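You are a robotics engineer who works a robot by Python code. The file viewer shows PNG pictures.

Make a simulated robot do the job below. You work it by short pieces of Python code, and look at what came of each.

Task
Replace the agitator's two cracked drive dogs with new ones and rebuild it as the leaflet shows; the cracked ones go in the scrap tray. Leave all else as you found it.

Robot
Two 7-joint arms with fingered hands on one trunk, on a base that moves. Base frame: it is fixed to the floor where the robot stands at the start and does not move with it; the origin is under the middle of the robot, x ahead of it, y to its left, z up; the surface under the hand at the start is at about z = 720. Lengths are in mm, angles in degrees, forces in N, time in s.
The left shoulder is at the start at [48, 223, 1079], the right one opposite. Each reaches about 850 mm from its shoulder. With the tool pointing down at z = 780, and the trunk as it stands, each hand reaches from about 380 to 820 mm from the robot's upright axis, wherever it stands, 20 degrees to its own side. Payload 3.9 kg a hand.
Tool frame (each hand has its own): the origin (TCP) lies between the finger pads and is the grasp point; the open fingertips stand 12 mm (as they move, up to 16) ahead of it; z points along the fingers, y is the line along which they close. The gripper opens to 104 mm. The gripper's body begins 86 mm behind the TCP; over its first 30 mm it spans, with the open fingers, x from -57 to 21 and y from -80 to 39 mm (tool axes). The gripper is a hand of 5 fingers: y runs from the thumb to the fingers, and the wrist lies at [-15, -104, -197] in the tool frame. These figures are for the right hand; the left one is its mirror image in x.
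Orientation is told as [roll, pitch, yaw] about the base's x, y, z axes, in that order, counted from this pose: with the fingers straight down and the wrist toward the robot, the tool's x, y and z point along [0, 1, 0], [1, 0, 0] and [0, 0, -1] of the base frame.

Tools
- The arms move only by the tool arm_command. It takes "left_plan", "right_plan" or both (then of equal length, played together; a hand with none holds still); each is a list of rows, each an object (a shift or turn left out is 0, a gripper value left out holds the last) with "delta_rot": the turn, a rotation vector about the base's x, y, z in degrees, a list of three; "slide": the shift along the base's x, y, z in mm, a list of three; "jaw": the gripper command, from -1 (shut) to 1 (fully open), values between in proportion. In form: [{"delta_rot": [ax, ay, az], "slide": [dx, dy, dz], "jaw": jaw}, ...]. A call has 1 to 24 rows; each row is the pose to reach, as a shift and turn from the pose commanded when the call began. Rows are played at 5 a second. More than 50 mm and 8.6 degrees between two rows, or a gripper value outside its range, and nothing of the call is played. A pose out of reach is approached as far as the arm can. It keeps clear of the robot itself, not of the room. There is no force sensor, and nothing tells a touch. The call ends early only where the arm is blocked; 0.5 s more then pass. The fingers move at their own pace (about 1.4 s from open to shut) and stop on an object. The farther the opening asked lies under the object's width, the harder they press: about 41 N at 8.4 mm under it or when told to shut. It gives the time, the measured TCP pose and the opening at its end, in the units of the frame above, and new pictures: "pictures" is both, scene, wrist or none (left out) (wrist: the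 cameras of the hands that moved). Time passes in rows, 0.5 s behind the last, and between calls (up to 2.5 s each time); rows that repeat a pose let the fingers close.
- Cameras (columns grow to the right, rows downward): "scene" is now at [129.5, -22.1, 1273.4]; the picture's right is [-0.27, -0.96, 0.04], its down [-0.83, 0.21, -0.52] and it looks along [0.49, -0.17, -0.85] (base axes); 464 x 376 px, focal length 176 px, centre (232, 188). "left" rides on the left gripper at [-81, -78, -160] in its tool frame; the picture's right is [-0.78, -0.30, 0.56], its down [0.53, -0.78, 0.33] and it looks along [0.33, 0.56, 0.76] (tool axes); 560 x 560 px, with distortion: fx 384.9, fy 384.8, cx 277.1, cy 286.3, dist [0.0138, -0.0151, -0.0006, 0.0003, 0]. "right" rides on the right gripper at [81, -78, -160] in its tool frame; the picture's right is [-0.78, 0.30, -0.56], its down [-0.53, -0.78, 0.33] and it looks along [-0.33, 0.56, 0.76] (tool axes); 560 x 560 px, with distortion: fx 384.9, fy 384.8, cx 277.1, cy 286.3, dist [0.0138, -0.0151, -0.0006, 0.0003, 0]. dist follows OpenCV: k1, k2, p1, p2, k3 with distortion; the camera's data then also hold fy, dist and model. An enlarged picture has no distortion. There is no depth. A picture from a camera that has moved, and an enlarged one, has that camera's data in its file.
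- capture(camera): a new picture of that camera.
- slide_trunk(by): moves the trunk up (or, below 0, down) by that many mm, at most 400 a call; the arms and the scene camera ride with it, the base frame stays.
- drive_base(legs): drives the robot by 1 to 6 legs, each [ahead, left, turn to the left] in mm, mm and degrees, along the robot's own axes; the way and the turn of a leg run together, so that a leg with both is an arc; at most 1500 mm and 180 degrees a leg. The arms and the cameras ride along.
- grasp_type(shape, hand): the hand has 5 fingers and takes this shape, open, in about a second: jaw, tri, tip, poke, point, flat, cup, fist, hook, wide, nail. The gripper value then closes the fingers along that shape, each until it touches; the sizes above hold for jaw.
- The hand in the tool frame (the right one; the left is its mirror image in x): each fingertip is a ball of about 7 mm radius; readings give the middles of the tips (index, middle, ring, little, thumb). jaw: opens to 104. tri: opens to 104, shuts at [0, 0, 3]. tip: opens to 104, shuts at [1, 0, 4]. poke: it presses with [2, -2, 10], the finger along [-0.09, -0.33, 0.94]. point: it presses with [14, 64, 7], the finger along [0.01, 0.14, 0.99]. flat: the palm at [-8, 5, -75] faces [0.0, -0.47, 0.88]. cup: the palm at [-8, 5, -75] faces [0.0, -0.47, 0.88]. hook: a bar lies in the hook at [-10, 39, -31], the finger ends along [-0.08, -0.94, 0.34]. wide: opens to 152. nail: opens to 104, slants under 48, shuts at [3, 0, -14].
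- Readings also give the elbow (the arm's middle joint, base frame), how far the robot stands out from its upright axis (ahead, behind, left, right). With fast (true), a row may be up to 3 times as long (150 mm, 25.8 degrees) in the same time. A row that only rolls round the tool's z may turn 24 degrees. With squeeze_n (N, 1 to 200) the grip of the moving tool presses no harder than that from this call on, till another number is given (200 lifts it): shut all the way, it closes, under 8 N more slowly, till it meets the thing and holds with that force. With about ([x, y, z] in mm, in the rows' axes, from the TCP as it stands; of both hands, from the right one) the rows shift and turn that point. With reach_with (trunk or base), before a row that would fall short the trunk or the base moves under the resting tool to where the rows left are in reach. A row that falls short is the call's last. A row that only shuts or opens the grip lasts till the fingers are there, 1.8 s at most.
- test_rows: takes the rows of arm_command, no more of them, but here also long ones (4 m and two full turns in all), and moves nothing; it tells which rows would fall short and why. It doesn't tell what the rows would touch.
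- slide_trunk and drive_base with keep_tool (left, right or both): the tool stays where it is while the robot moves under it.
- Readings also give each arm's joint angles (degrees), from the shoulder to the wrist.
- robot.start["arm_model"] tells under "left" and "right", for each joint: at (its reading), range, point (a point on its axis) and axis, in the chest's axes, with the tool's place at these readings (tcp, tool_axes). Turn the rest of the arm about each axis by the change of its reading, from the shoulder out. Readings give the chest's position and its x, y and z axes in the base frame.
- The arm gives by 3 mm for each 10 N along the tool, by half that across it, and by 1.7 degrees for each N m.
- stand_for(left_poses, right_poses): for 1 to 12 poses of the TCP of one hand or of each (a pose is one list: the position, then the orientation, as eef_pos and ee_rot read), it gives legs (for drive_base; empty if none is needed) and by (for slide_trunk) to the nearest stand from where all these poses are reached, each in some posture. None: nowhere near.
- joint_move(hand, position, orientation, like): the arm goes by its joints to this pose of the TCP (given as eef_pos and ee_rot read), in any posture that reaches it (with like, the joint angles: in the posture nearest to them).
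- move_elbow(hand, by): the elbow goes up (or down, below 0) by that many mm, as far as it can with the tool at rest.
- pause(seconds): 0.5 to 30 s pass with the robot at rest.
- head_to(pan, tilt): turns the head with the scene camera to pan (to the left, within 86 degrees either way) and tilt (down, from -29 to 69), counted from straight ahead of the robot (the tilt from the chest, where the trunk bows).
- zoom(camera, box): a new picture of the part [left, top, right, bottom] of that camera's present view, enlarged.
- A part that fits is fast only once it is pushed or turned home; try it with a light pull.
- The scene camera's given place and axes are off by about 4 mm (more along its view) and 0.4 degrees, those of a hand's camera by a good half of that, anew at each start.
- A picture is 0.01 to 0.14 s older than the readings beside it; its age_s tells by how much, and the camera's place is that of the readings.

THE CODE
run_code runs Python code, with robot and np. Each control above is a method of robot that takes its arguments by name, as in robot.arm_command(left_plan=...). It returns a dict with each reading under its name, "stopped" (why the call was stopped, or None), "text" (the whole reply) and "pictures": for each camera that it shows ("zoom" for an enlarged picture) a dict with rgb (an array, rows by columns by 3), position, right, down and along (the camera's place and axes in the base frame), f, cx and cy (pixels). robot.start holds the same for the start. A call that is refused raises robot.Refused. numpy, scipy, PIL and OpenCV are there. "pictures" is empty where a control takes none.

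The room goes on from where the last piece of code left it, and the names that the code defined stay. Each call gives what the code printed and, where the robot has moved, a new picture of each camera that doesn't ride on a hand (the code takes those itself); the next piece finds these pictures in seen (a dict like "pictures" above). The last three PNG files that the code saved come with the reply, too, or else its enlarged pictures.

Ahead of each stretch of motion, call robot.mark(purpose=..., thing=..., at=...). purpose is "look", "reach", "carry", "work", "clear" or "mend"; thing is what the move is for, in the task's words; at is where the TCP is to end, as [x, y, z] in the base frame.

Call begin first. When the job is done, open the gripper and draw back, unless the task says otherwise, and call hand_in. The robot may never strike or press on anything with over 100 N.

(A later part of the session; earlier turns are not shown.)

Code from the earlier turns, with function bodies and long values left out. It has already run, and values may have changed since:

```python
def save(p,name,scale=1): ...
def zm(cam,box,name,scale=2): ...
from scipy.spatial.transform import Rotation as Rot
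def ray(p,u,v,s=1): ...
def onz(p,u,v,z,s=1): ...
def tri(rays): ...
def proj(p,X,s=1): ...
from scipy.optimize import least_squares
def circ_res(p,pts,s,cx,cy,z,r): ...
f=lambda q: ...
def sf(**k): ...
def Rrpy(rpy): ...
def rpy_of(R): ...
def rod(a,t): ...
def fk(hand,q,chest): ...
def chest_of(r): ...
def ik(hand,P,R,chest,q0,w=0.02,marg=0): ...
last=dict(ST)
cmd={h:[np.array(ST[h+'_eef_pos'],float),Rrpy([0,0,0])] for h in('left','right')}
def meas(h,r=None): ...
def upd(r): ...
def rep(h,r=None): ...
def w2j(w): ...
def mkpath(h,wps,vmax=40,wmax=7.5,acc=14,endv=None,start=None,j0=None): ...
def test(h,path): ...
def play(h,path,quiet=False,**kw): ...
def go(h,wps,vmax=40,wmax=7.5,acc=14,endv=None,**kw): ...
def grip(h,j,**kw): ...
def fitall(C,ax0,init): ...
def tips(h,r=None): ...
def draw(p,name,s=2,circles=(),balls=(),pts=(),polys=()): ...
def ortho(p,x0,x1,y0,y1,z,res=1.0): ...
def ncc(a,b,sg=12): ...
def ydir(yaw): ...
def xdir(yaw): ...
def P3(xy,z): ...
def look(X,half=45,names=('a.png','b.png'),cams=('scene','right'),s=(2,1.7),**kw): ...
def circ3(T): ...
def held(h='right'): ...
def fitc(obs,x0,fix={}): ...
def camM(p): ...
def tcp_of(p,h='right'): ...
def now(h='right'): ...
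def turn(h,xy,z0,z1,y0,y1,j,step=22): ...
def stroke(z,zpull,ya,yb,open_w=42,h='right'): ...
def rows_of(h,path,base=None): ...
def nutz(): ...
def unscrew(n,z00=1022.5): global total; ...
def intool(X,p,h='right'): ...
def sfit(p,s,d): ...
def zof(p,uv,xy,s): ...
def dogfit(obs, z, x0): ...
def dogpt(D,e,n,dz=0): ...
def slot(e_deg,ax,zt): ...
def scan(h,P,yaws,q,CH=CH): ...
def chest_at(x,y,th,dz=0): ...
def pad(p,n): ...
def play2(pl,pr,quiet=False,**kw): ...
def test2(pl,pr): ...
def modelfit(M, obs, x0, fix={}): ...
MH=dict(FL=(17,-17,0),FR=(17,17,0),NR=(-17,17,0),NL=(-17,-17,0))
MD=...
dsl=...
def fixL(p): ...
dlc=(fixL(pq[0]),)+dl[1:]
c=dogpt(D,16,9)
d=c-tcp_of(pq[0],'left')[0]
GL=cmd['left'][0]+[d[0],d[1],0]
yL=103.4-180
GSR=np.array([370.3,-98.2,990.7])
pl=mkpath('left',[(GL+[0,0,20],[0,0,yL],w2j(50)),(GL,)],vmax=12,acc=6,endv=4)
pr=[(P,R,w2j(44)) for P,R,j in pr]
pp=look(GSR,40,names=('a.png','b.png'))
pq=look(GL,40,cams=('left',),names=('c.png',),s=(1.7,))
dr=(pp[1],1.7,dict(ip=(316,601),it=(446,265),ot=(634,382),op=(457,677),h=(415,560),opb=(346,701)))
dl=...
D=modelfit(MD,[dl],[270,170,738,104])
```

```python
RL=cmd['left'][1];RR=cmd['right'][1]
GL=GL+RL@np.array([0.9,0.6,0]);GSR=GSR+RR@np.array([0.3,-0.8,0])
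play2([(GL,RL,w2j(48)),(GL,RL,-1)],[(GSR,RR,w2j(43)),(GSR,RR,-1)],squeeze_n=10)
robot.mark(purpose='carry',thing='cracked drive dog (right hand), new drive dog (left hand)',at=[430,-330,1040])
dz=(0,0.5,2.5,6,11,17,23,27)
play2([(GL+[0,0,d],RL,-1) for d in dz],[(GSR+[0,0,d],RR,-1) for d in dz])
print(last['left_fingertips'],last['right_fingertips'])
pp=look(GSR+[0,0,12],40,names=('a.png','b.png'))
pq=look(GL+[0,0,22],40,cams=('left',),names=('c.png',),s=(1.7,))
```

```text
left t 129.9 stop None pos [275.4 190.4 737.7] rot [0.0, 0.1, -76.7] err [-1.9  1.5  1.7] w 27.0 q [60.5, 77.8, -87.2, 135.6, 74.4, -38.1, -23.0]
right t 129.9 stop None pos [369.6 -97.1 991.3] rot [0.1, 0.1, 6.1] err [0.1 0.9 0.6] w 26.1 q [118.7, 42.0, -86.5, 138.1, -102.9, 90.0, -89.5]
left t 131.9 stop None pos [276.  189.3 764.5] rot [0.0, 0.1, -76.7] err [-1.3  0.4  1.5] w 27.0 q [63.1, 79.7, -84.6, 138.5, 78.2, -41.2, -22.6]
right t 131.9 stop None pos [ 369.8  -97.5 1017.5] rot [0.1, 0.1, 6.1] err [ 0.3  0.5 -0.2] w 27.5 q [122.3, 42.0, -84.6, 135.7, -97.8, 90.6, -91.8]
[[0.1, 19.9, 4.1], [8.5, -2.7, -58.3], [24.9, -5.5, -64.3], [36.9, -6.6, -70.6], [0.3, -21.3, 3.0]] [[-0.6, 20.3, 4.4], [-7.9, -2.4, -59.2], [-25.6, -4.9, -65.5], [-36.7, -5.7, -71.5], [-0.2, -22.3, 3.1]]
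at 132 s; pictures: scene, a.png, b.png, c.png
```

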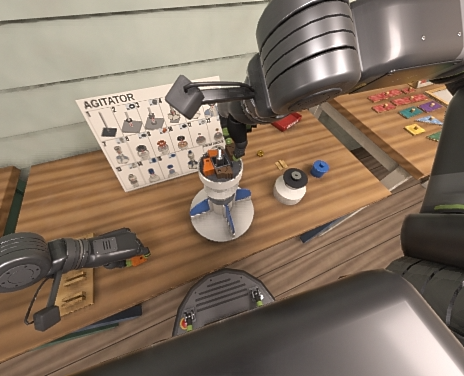

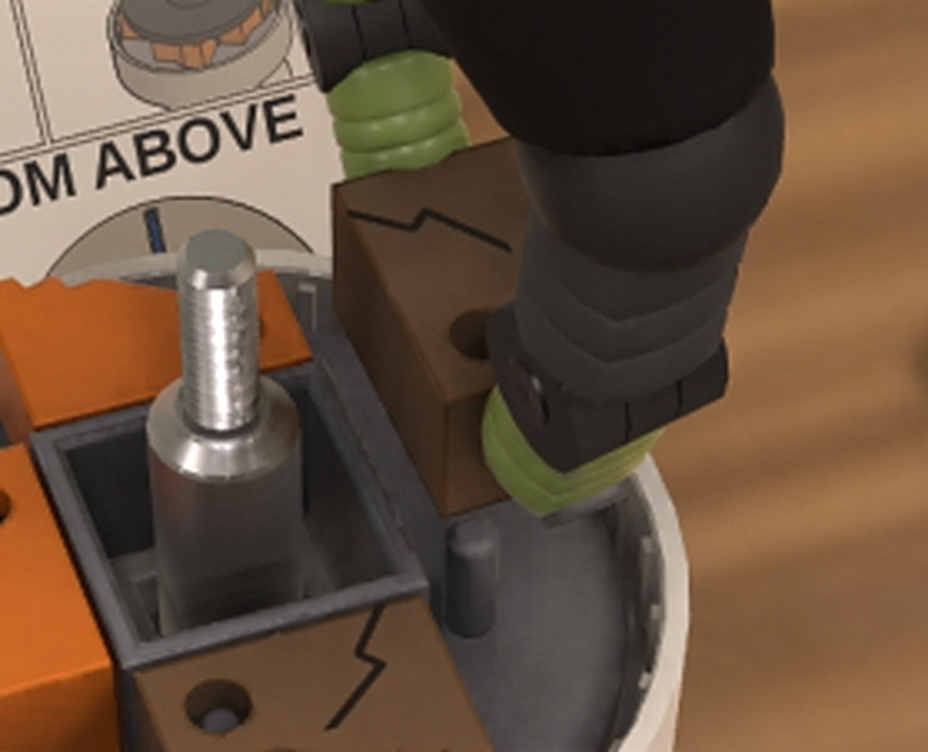

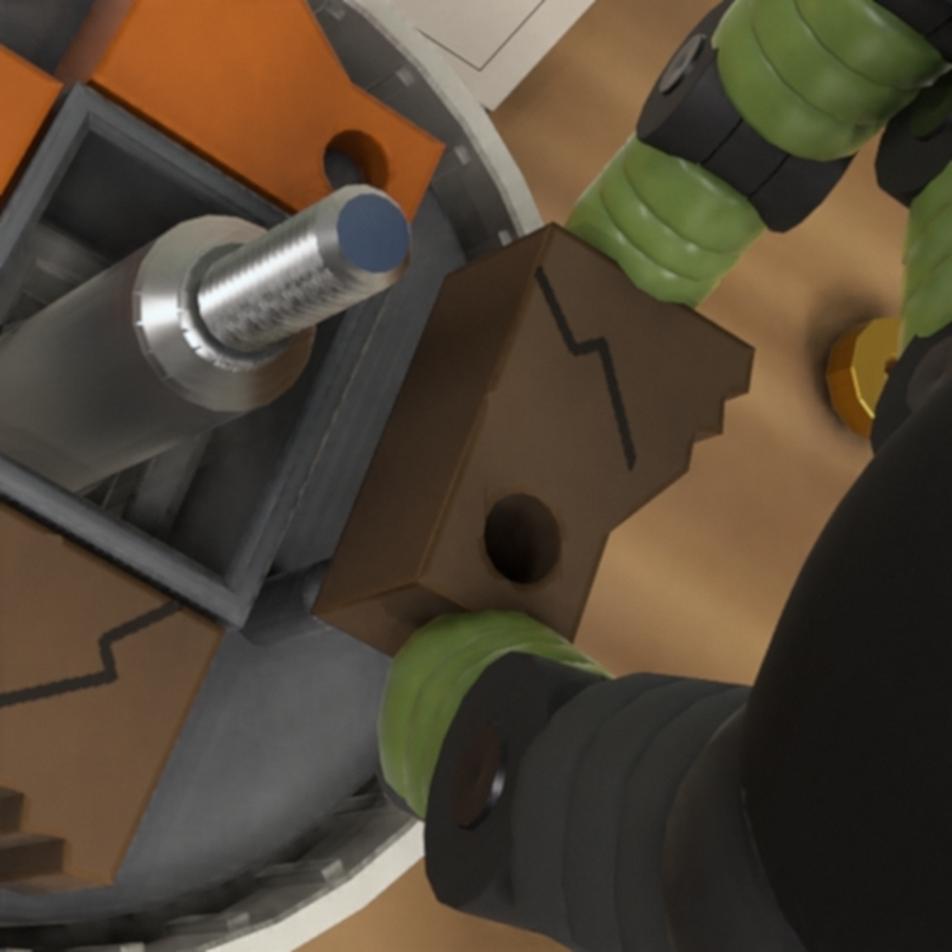

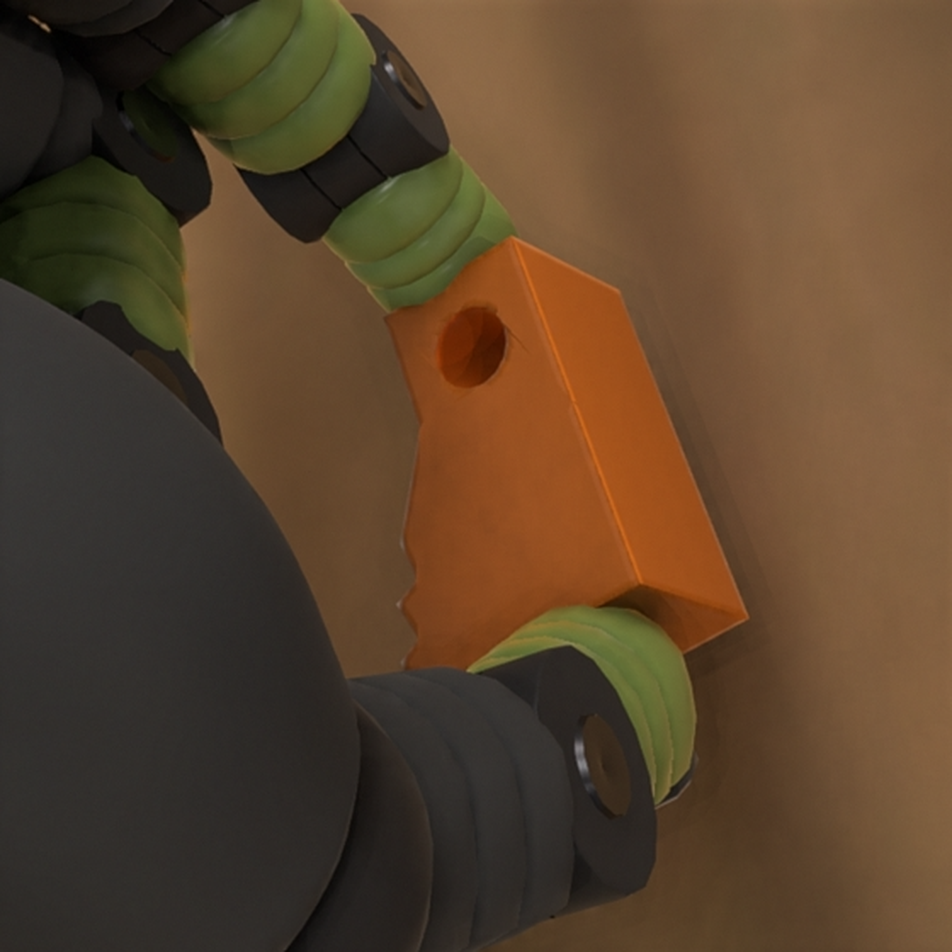

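```python
dl=(fixL(pq[0]),1.7,dict(ip=(513,236),it=(640,584),op=(384,316),h=(472,347),ipb=(620,290),itb=(749,617)))
D=modelfit(MD,[dl],[270,170,765,104]);dT=intool(dogpt(D,16,9),pq[0],'left');print('L dog in tool',dT)
yS=5.9-180
HL=np.array([370.2,-98.2,1020.])
pl=mkpath('left',[(GL+[5,0,150],),([318,115,1050],[0,0,-105]),([362,-15,1085],[0,0,-150]),(HL+[0,0,40],[0,0,yS]),(HL,)],endv=5)
pr=mkpath('right',[(GSR+[0,-8,50],),([420,-230,1065],[0,0,-5]),([480,-380,1040],[0,0,-15])])
print(len(pl),len(pr))
if test2(pl,pr):
    robot.mark(purpose='carry',thing='new drive dog',at=[370.2,-98.2,990.5])
    play2(pl,pr);now('left')
    pp=look([368,-88,1000],42,cams=('scene','left'),names=('a.png','b.png'),s=(2.4,2))
```

```text
[269.3 172.3 764.7 102.4] rms 0.33
L dog in tool [-0.3 -1.  -1.1]
24 11
every row is in reach
left fingertips at the last pose, as now bent (base frame): [[349.0, -98.0, 1018.0], [372.0, -105.0, 1081.0], [376.0, -121.0, 1087.0], [378.0, -133.0, 1093.0], [390.0, -95.0, 1019.0]]
right fingertips at the last pose, as now bent (base frame): [[499.0, -384.0, 1036.0], [476.0, -387.0, 1099.0], [468.0, -402.0, 1105.0], [464.0, -413.0, 1111.0], [459.0, -373.0, 1037.0]]
left t 138.0 stop None pos [ 368.9  -95.9 1022.9] rot [0.0, 0.0, -173.9] err [-1.3  2.3  2.9] w 26.0 q [113.0, -4.0, -86.3, 66.0, 140.7, -104.2, -94.8]
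right t 138.0 stop None pos [ 480. -379. 1042.] rot [0.0, 0.2, -14.8] err [-0.  1.  2.] w 27.5 q [122.2, 73.6, -88.7, 110.9, -103.4, 87.8, -130.0]
settled [ 369.7  -95.3 1020.8] [  -0.2   -0.1 -173.9] err [-0.5  2.9  0.8]
at 138 s; pictures: scene, a.png, b.png
```

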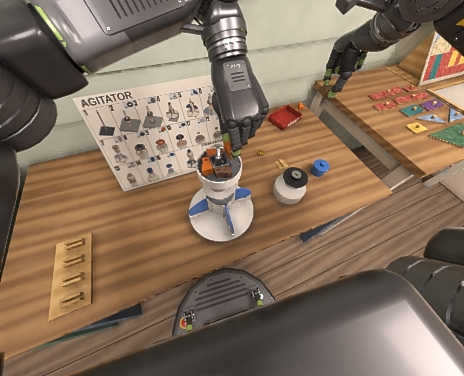

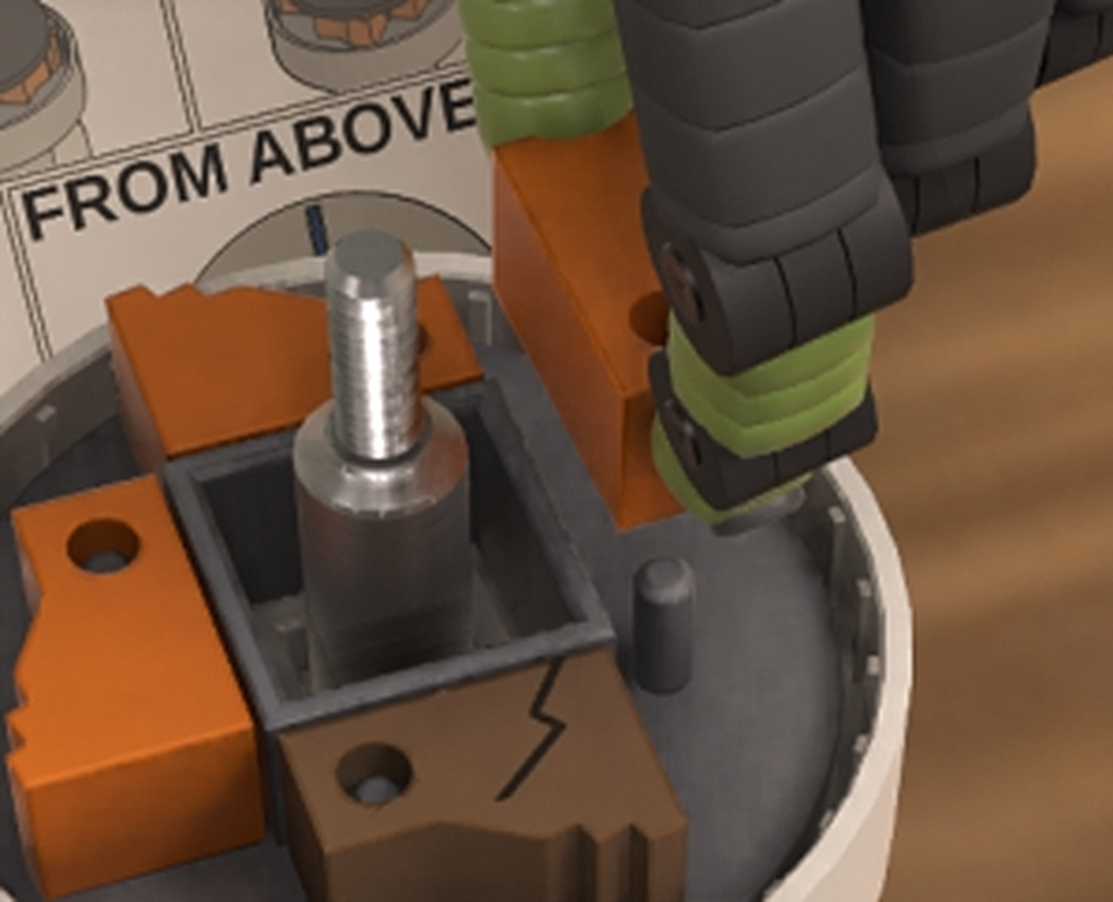

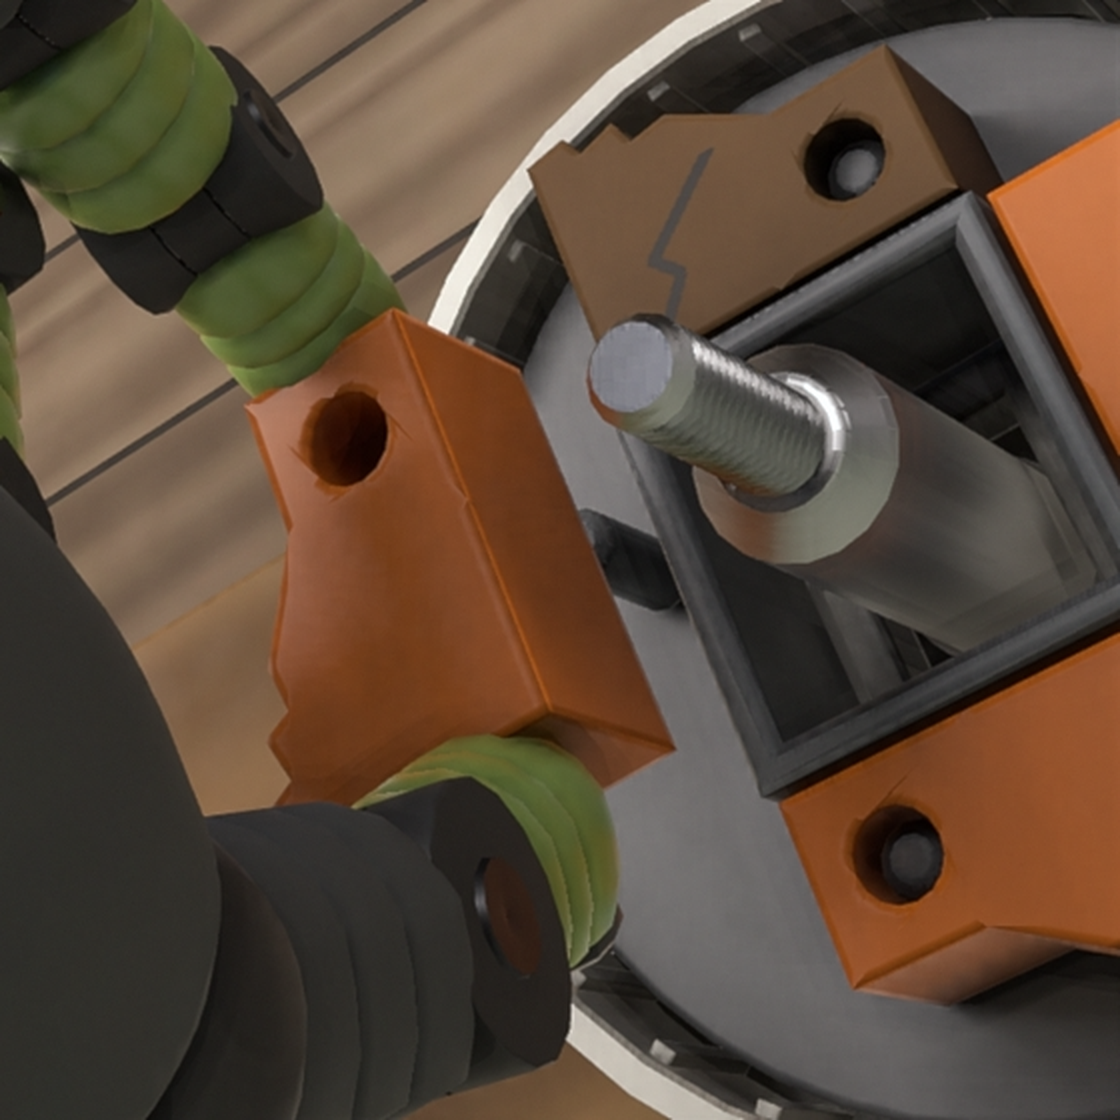

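```python
MH.update(S=(0,0,38.2),pR=(-9,25,-2.6),pF=(-25,-9,-2.6),pL=(9,-25,-2.6),pB=(25,9,-2.6))
HUB=(np.array([367.,-71.1,991.5]),6.0)
def register(p,s,d,prior=3.0,rprior=0.3):
    # small correction of the camera pose so that the hub model fits
    X=np.array([dogpt(HUB,*MH[k]) for k in d]);UV=np.array(list(d.values()),float)
    dist=np.linalg.norm(HUB[0]-p['position']);mm=dist/p['f']/s
    def mk(q):
        Q=dict(p);Rm=Rot.from_rotvec(np.radians(q[3:])).as_matrix();Q['position']=p['position']+q[:3]
        for k in('right','down','along'):Q[k]=Rm@p[k]
        return Q
    r=least_squares(lambda q:np.r_[((proj(mk(q),X,s)-UV)*mm/0.2).ravel(),q[:3]/prior,q[3:]/rprior],np.zeros(6))
    print('cam corr',r.x[:3],np.round(r.x[3:],2).tolist(),'res',np.round(np.abs(r.fun[:-6]).reshape(-1,2).max(1)*0.2,2).tolist());return mk(r.x)
def dog6(obs,x0,tiltprior=8):
    def pose(q): return q[:3],Rot.from_euler('xyz',[q[4],q[5],q[3]],degrees=True).as_matrix()
    def f(q):
        O,R=pose(q);out=[]
        for p,s,d in obs:
            for k,uv in d.items():
                e,n,z=MD[k];X=O+R@[e,-n,z];o,dd=ray(p,*uv,s);w=X-o;out+=list((w-dd*(w@dd))/0.2)
        return np.r_[out,q[4:]/tiltprior]
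    r=least_squares(f,np.r_[x0,0,0]);O,R=pose(r.x)
    print('dog',r.x[:3],'e',r.x[3].round(1),'tilt about e, about left',r.x[4:],'rms',round(float(np.sqrt(np.mean(r.fun[:-2]**2)*3)*0.2),2));return O,R,r.x
def hubco(X): v=X-HUB[0];return np.array([v@ydir(HUB[1]),-v@xdir(HUB[1]),v[2]])
cS=register(pp[0],2.4,dict(FL=(160,463),FR=(494,381),NR=(615,638),NL=(268,733),S=(371,254),pR=(663,573),pF=(374,789),pL=(104,563)))
cL=register(fixL(pp[1]),2,dict(NL=(971,191),FR=(763,798),S=(631,369),pF=(853,171),pB=(911,858)))
O,R,x=dog6([(cS,2.4,dict(it=(494,150),ip=(625,396),ipb=(618,531),itb=(494,284))),(cL,2,dict(ip=(393,308),it=(550,711),op=(246,404),ipb=(520,368),itb=(676,748),h=(344,437)))],[354,-90,1021,6])
for n,m in dict(holebot=(7,7,-17),holetop=(7,7,0),ipb=(0,0,-17),itb=(32,0,-17)).items(): print(n,hubco(O+R@[m[0],-m[1],m[2]]))
```

```text
cam corr [-2.2 -1.3 -0.4] [-0.4, -0.12, 0.78] res [0.21, 0.15, 0.17, 0.22, 0.26, 0.23, 0.38, 0.13]
cam corr [-2.2 -0.   2.1] [-0.19, -0.01, 0.73] res [0.28, 0.07, 0.25, 0.18, 0.27]
dog [ 352.2  -90.  1023.1] e 7.1 tilt about e, about left [ 1.  -0.3] rms 0.25
holebot [-9.5 23.8 14.6]
holetop [-9.6 24.1 31.6]
ipb [-16.7  17.   14.6]
itb [15.3 16.4 14.8]
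at 138 s; pictures: none, as the robot has not moved
```

```python
def align(h,O,R,pin,e_des,zbot,tcp_in_dog=(16,-9,-1)):
    Rd=Rot.from_euler('z',e_des,degrees=True).as_matrix()
    hb=dogpt(HUB,pin[0],pin[1],zbot);Od=hb-Rd@[7,-7,-17]
    dP=(Od+Rd@tcp_in_dog)-(O+R@tcp_in_dog)
    return cmd[h][0]+dP,Rd@R.T@cmd[h][1]
Pn,Rn=align('left',O,R,(-9,25.1),5.7,2.5);print(Pn,rpy_of(Rn))
go('left',[(Pn,Rn)],acc=3);now('left')
pp=look([368,-88,995],42,cams=('scene','left'),names=('a.png','b.png'),s=(2.4,2))
```

```text
[ 370.9  -99.3 1007.9] [   1.    -0.3 -175.5]
left t 139.1 stop None pos [ 370.8  -97.  1012.2] rot [1.0, 0.0, -175.3] err [-0.1  2.3  4.3] w 26.0 q [111.5, -4.1, -86.3, 66.5, 139.3, -103.5, -96.6]
settled [ 370.2  -97.5 1009.6] [   0.9   -0.2 -175.3] err [-0.7  1.8  1.7]
at 139 s; pictures: scene, a.png, b.png
```

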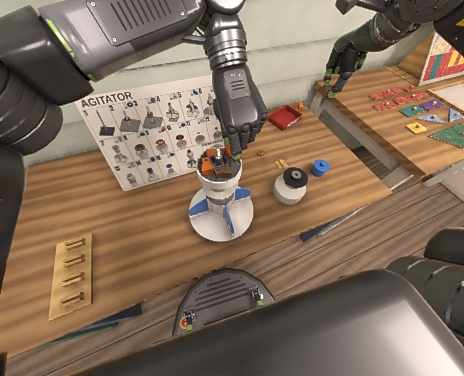

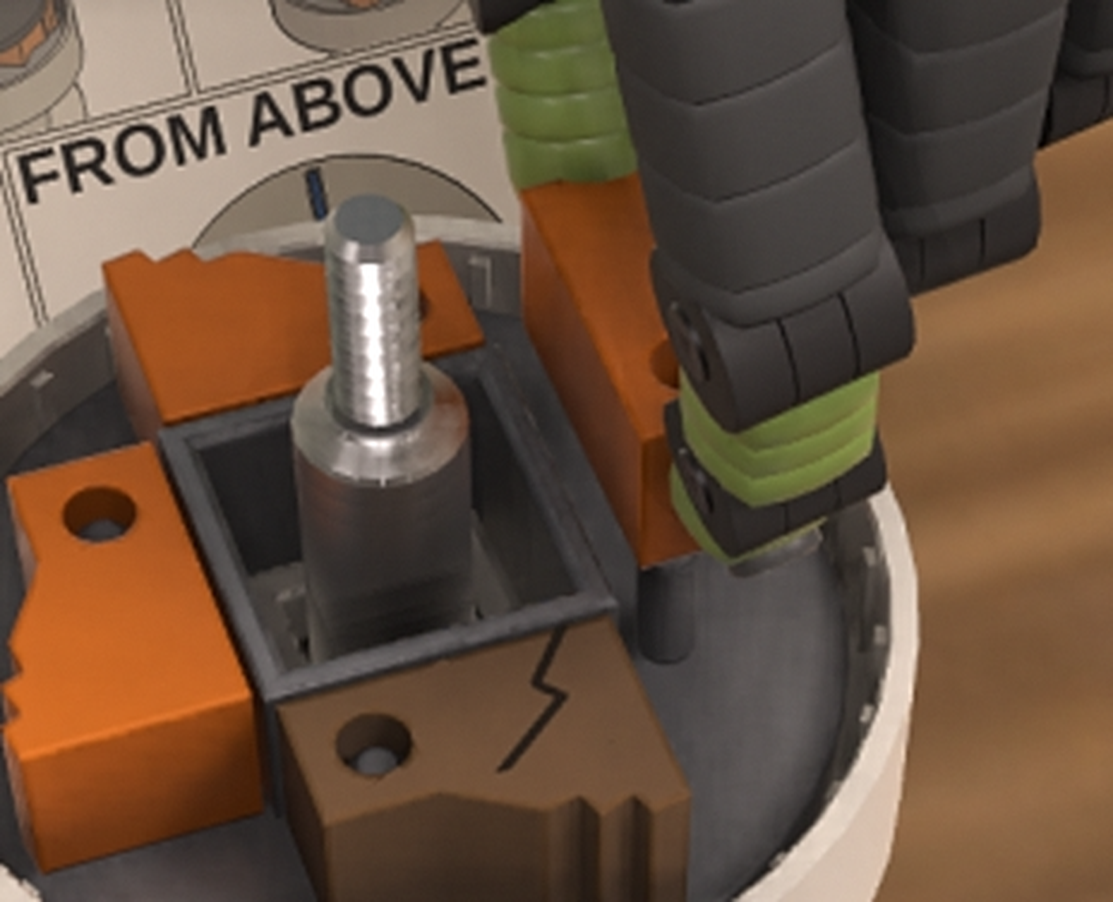

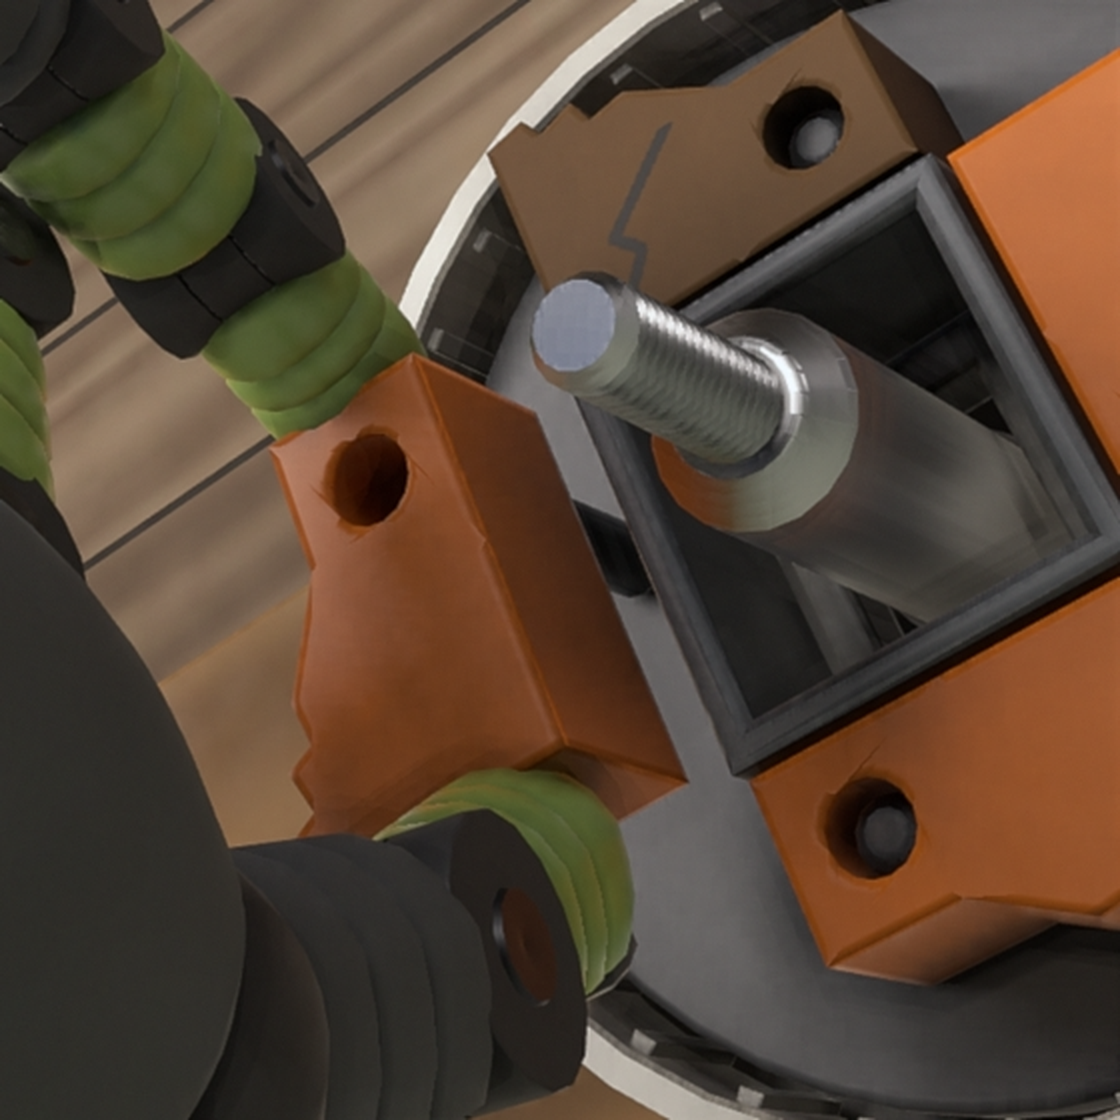

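```python
cS=register(pp[0],2.4,dict(FL=(158,431),FR=(496,349),NR=(618,607),NL=(267,702),S=(370,219),pF=(375,760),pL=(101,531)))
cL=register(fixL(pp[1]),2,dict(NL=(930,153),FR=(735,775),S=(574,324),pF=(814,141),pB=(885,834)))
O,R,x=dog6([(cS,2.4,dict(it=(522,190),ip=(643,439),ipb=(640,568),itb=(525,324))),(cL,2,dict(ip=(412,352),it=(561,743),op=(270,447),ipb=(533,409),itb=(687,782),h=(366,477)))],[354,-90,1011,6])
for n,m in dict(holebot=(7,7,-17),holetop=(7,7,0),ipb=(0,0,-17),itb=(32,0,-17)).items(): print(n,hubco(O+R@[m[0],-m[1],m[2]]))
Pn,Rn=align('left',O,R,(-9,25.1),5.7,2.5);print(Pn-cmd['left'][0],rpy_of(Rn))
```

```text
cam corr [-2.5 -1.5 -0.2] [-0.32, -0.21, 0.75] res [0.21, 0.34, 0.22, 0.14, 0.23, 0.34, 0.18]
cam corr [-1.2 -0.6  1.3] [-0.06, 0.15, 0.71] res [0.18, 0.15, 0.12, 0.21, 0.32]
dog [ 353.4  -92.1 1011.5] e 5.6 tilt about e, about left [ 0.  -0.1] rms 0.24
holebot [-8.7 26.5  3. ]
holetop [-8.7 26.5 20. ]
ipb [-15.6  19.4   3. ]
itb [16.3 19.6  3. ]
[-0.4  1.3 -0.5] [   1.1   -0.3 -175.5]
at 139 s; pictures: none, as the robot has not moved
```

```python
P0_,R0_=cmd['left'][0].copy(),cmd['left'][1]
steps=[(0.2,-1.5),(0.6,-3.5),(1.0,-5.5),(1.1,-8),(1.1,-11),(1.1,-14)]
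play('left',[(P0_+[-0.3*a,a,dz],R0_,-1) for a,dz in steps]);now('left')
pp=look([368,-88,992],42,cams=('scene','left'),names=('a.png','b.png'),s=(2,1.7))
```

```text
left t 140.6 stop None pos [369.  -96.1 995.6] rot [1.0, 0.0, -175.3] err [-1.5  2.1  1.7] w 26.0 q [109.4, -3.4, -87.2, 68.2, 137.9, -102.0, -97.0]
settled [368.1 -95.5 994.4] [   0.8   -0.2 -175.3] err [-2.4  2.8  0.5]
at 141 s; pictures: scene, a.png, b.png
```

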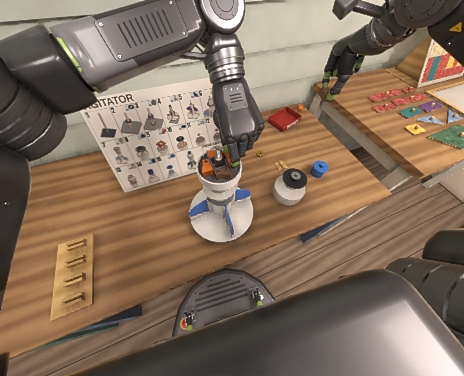

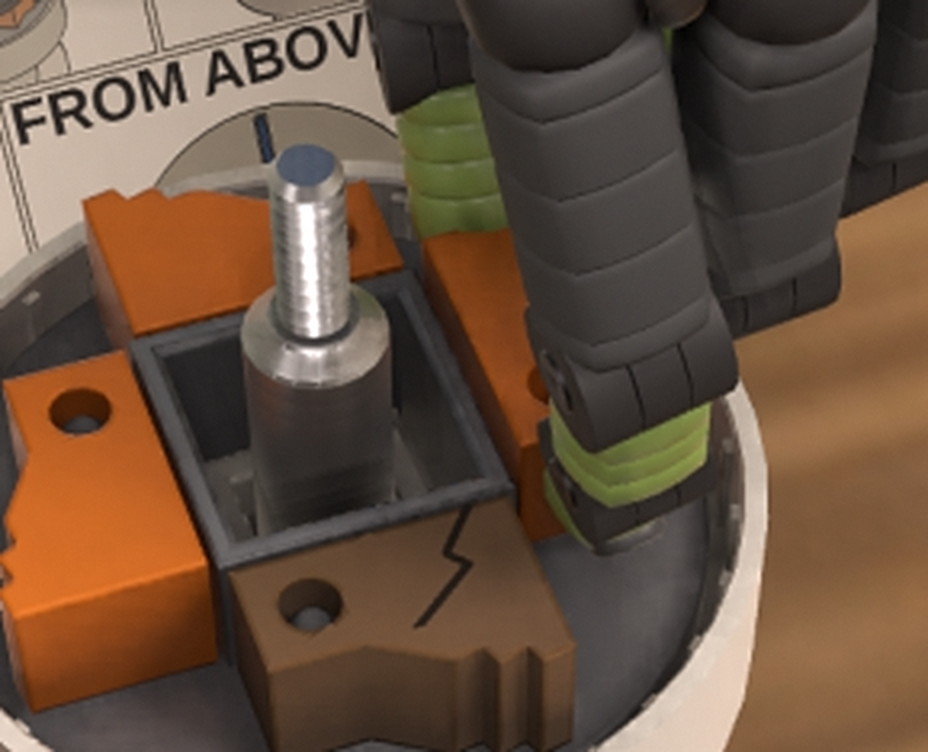

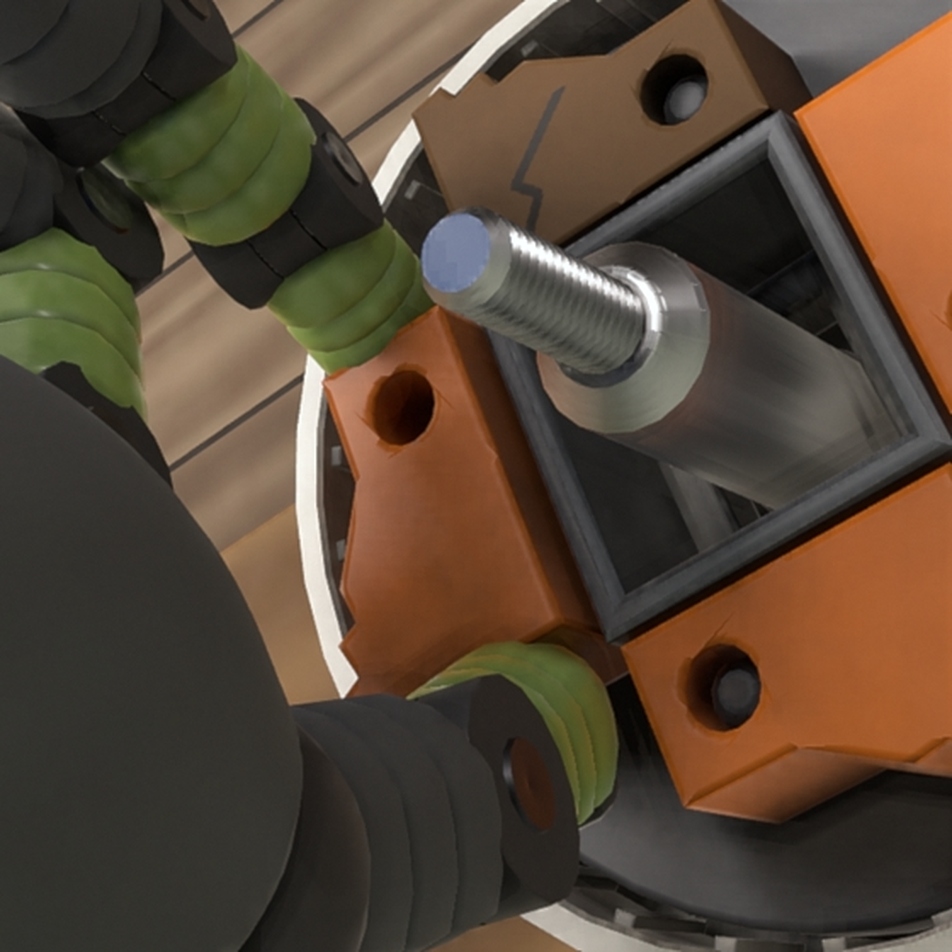

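```python
P1=cmd['left'][0].copy()
play('left',[(P1+[0,-0.2,dz],R0_,-1) for dz in (-2.5,-4.8,-6.3)]);now('left')
robot.mark(purpose='clear',thing='new drive dog',at=list(P1+[0,0,60]))
grip('left',w2j(44));print(last['left_fingertips'])
pp=look([368,-88,990],42,cams=('scene','left'),names=('a.png','b.png'),s=(2,1.7))
def lean(yaw,th):  # lean about the pinch axis; th>0 moves the hand's body toward tool -x
    R=Rrpy([0,0,yaw]);return R@Rot.from_euler('y',th,degrees=True).as_matrix()
GF=dogpt(HUB,-27,0,0)
for th in (20,25,30):
    Rt=lean(-84,th);print(th,rpy_of(Rt),'body dir',-Rt[:,2],'cam',GF+Rt@[-81,-78,-160])
    P=cmd['left'][0]
    pth=mkpath('left',[(P+[0,-3,60],),(GF+[0,-5,95],lean(-130,th/2)),(GF+[-10,0,60],Rt),(GF,)]);t=test('left',pth)
```

```text
left t 141.7 stop None pos [368.2 -97.2 989.7] rot [1.0, 0.0, -175.3] err [-2.3  1.2  2.1] w 26.0 q [108.8, -3.4, -87.3, 68.6, 137.3, -101.4, -97.0]
settled [369.  -97.7 989.2] [   0.8   -0.1 -175.3] err [-1.5  0.8  1.6]
left t 143.4 stop None pos [368.7 -97.1 989.6] rot [1.0, 0.0, -175.3] err [-1.8  1.3  2. ] w 42.9 q [108.8, -3.4, -87.3, 68.5, 137.3, -101.5, -97.1]
[[-0.7, 29.2, 4.4], [8.0, -3.7, -48.3], [25.0, -7.2, -57.0], [36.9, -8.2, -63.0], [0.1, -29.5, 2.7]]
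20 [ 20.   0. -84.] body dir [-0.3 -0.   0.9] cam [ 201.9  -10.  1114.1]
every row is in reach
left fingertips at the last pose, as now bent (base frame): [[343.0, -101.0, 990.0], [329.0, -70.0, 1041.0], [342.0, -65.0, 1056.0], [351.0, -63.0, 1065.0], [337.0, -43.0, 991.0]]
25 [ 25.   0. -84.] body dir [-0.4 -0.   0.9] cam [ 191.7  -11.1 1102.3]
every row is in reach
left fingertips at the last pose, as now bent (base frame): [[343.0, -101.0, 990.0], [325.0, -70.0, 1040.0], [337.0, -66.0, 1056.0], [345.0, -64.0, 1066.0], [337.0, -43.0, 991.0]]
30 [ 30.   0. -84.] body dir [-0.5 -0.1  0.9] cam [ 182.7  -12.  1089.6]
every row is in reach
left fingertips at the last pose, as now bent (base frame): [[344.0, -101.0, 990.0], [321.0, -71.0, 1039.0], [331.0, -66.0, 1055.0], [338.0, -65.0, 1067.0], [337.0, -43.0, 991.0]]
at 143 s; pictures: scene, a.png, b.png
```

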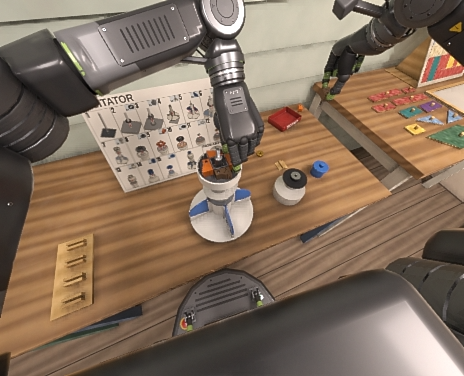

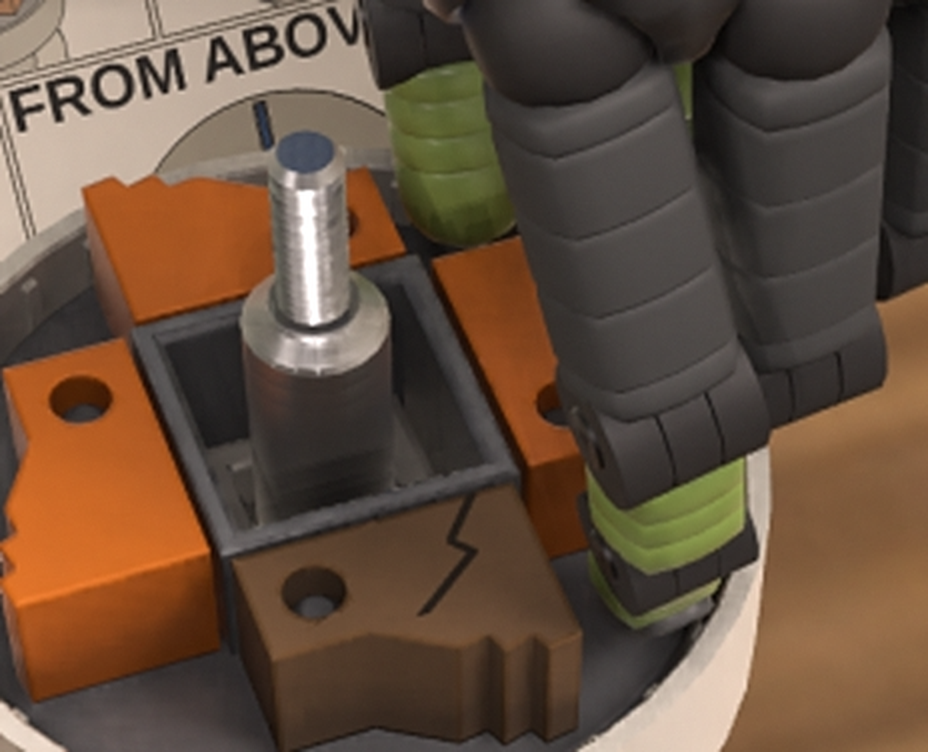

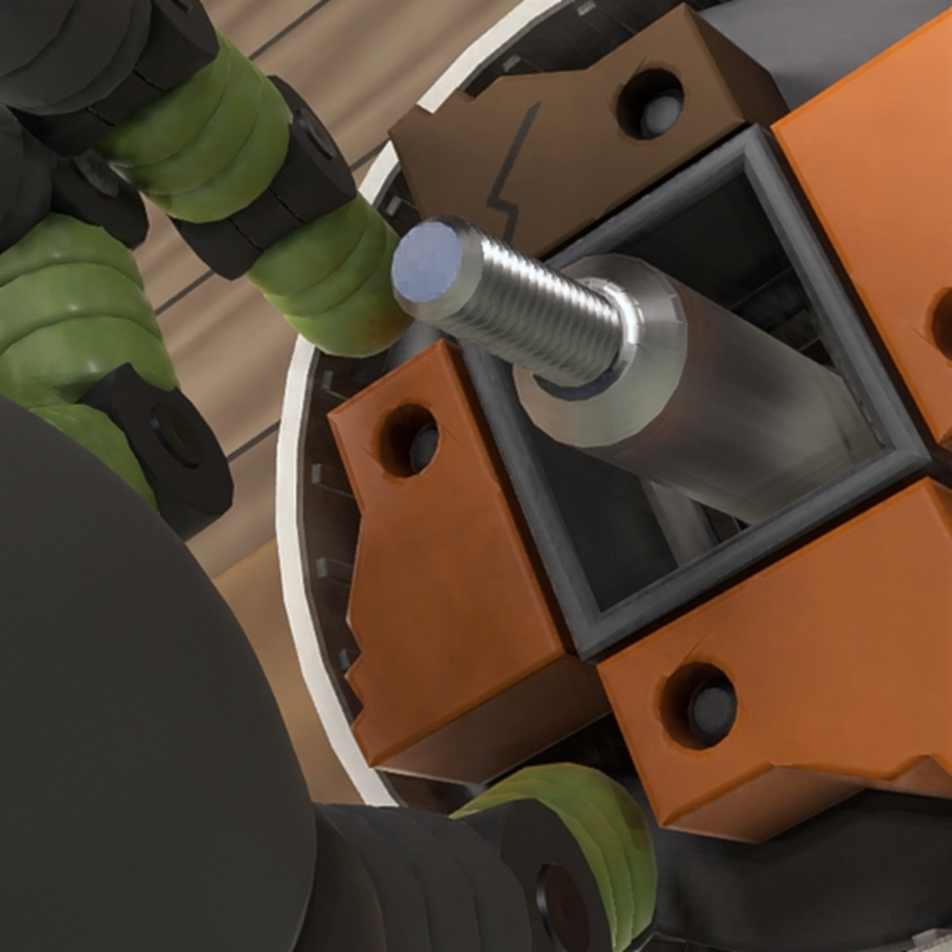

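```python
cS=register(pp[0],2,dict(FL=(132,326),FR=(417,253),NR=(522,474),NL=(224,557),S=(305,151),pF=(315,606),pL=(81,411)))
cL=register(fixL(pp[1]),1.7,dict(NL=(757,124),FR=(584,660),FL=(939,460),S=(426,261),pF=(660,116),pB=(712,713)))
O,R,x=dog6([(cS,2,dict(it=(433,259),ip=(526,466))),(cL,1.7,dict(ip=(442,339),it=(566,653),op=(328,415),ot=(367,765),h=(408,440)))],[354,-90,991,6])
for n,m in dict(holetop=(7,7,0),ip=(0,0,0),it=(32,0,0)).items(): print(n,hubco(O+R@[m[0],-m[1],m[2]]))
Rt=lean(-84,28);P=cmd['left'][0].copy()
# fingertip middles (4 mm along the tool) are to stand 4.5 mm under the dog's top, 9 mm out from its inner face
GF=dogpt(HUB,-27,0,-4.5)-Rt@[0,0,3.6]+[0,-0.5,-1.5];print(GF)
robot.mark(purpose='reach',thing='cracked drive dog',at=list(GF))
go('left',[(P+[0,-3,55],),(GF+[5,-10,85],lean(-130,14)),(GF+[-8,0,55],Rt),(GF+[-3,0,22],)],endv=5);now('left')
pp=look([350,-72,1010],50,cams=('scene','left'),names=('a.png','b.png'),s=(2,1.7))
```

```text
cam corr [-0.5 -3.2 -0.2] [0.12, 0.04, 0.69] res [0.39, 0.15, 0.21, 0.22, 0.42, 0.34, 0.27]
cam corr [-1.9 -0.4  1.3] [0.14, 0.16, 0.6] res [0.09, 0.34, 0.33, 0.09, 0.09, 0.37]
dog [352.4 -90.7 991.5] e 5.3 tilt about e, about left [-0.5 -0. ] rms 0.15
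holetop [-9.7 25.1  0.1]
ip [-16.6  18.    0. ]
it [15.4 18.4  0. ]
[338.5 -74.6 988.7]
left t 148.1 stop None pos [ 331.3  -73.9 1012.7] rot [28.0, 0.2, -83.9] err [-4.2  0.7  2. ] w 42.9 q [148.5, 16.0, -108.7, 130.6, 77.9, -37.4, 38.4]
settled [ 333.6  -72.1 1011.8] [ 28.    0.1 -83.9] err [-1.8  2.5  1.1]
at 148 s; pictures: scene, a.png, b.png
```

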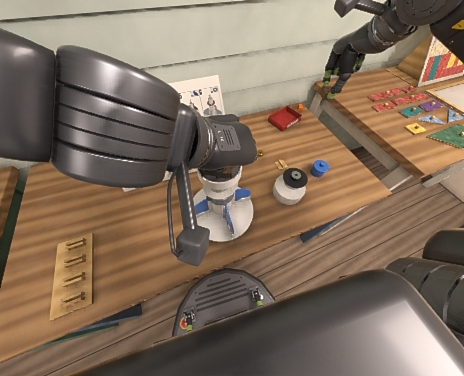

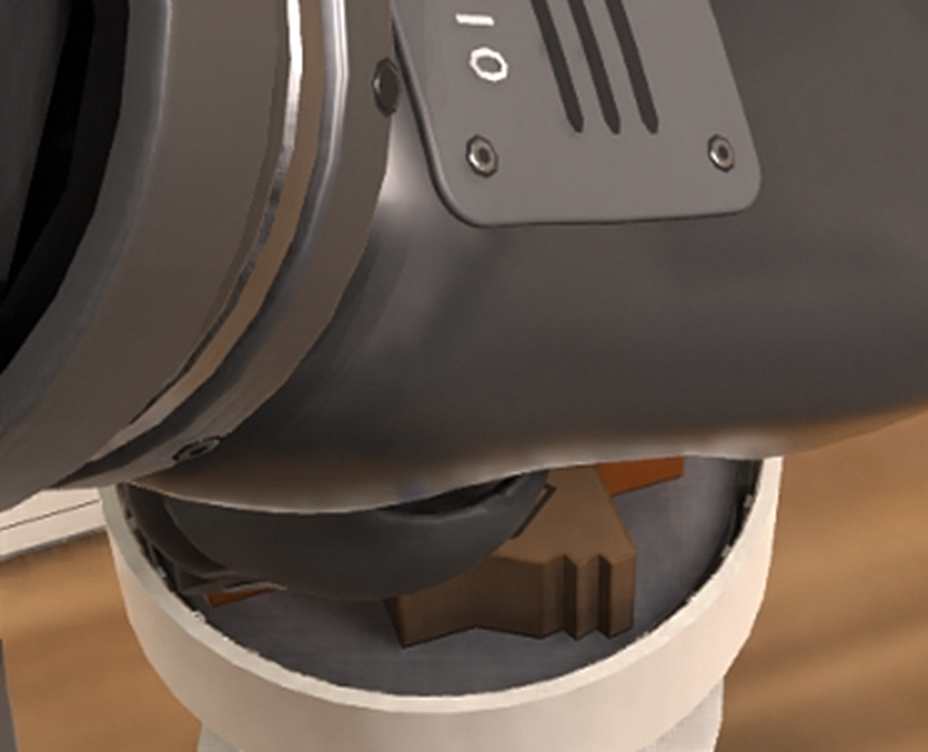

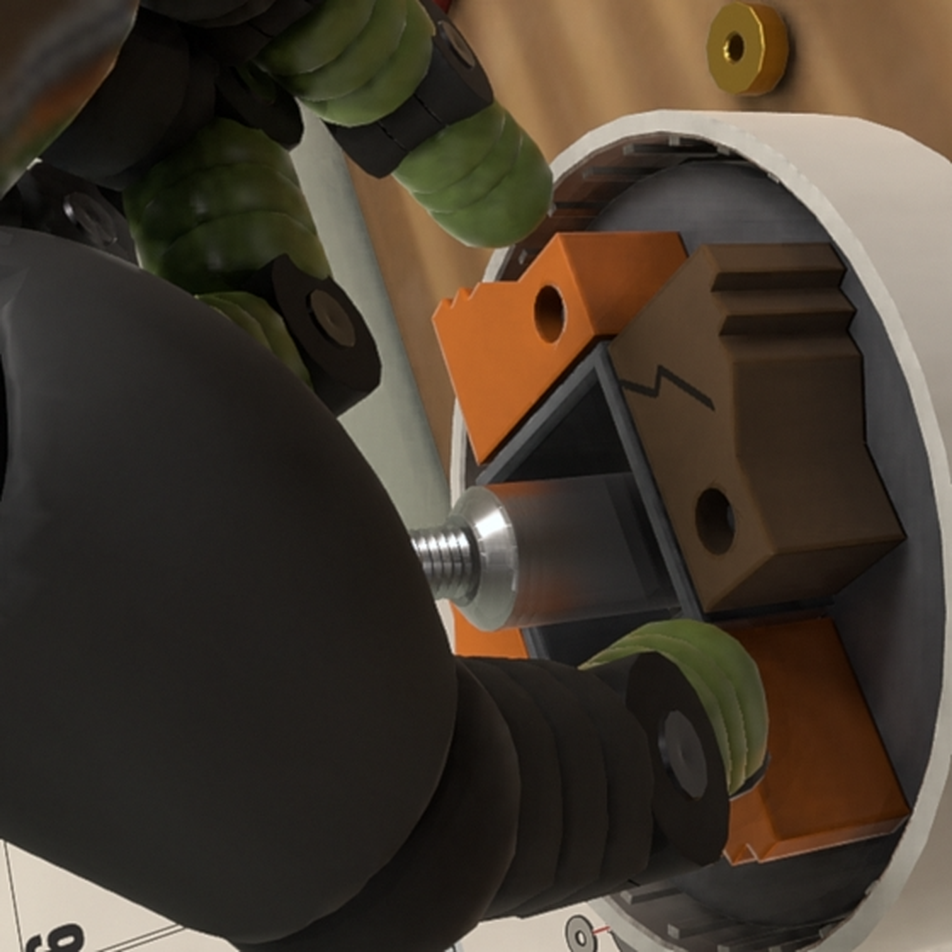

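```python
df=(fixL(pp[1]),1.7,dict(ip=(705,614),it=(608,342),ot=(708,245),op=(775,554),h=(715,521),opb=(905,538),otb=(836,243)))
D=modelfit(MD,[df],[348,-57,991,-84]);c1=dogpt(D,16,9.5,-4.5)
P,R=tcp_of(pp[1],'left');tipmid=P+R@[0,0,3.6]
print(c1,tipmid,'move',c1-tipmid,'planned',GF-cmd['left'][0])
D=modelfit(MD,[df,(pp[0],2,dict(ot=(636,556),otb=(634,626),opb=(405,648)))],[348,-57,991,-84]);c2=dogpt(D,16,9.5,-4.5);print(c2-tipmid)
```

```text
[347.5 -53.7 991.3 -86.9] rms 0.36
[338.9 -70.2 986.8] [ 335.3  -72.  1008.6] move [  3.6   1.8 -21.8] planned [  3.   0. -22.]
[350.9 -55.9 987.9 -85.5] rms 1.52
[  7.4  -0.6 -25.3]
at 148 s; pictures: none, as the robot has not moved
```

```python
GF=cmd['left'][0]+[3.6,1.0,-22]
go('left',[(GF,)],acc=4);now('left')
pp=look([345,-72,992],45,cams=('left',),names=('b.png',),s=(2,))
```

```text
left t 149.5 stop None pos [337.2 -71.9 989.8] rot [28.0, 0.1, -83.9] err [-1.9  1.7  1.1] w 42.9 q [144.9, 15.2, -110.2, 131.7, 70.3, -38.3, 43.1]
settled [338.  -71.4 988.8] [ 27.7   0.  -84. ] err [-1.   2.2  0.1]
at 150 s; pictures: scene, b.png
```

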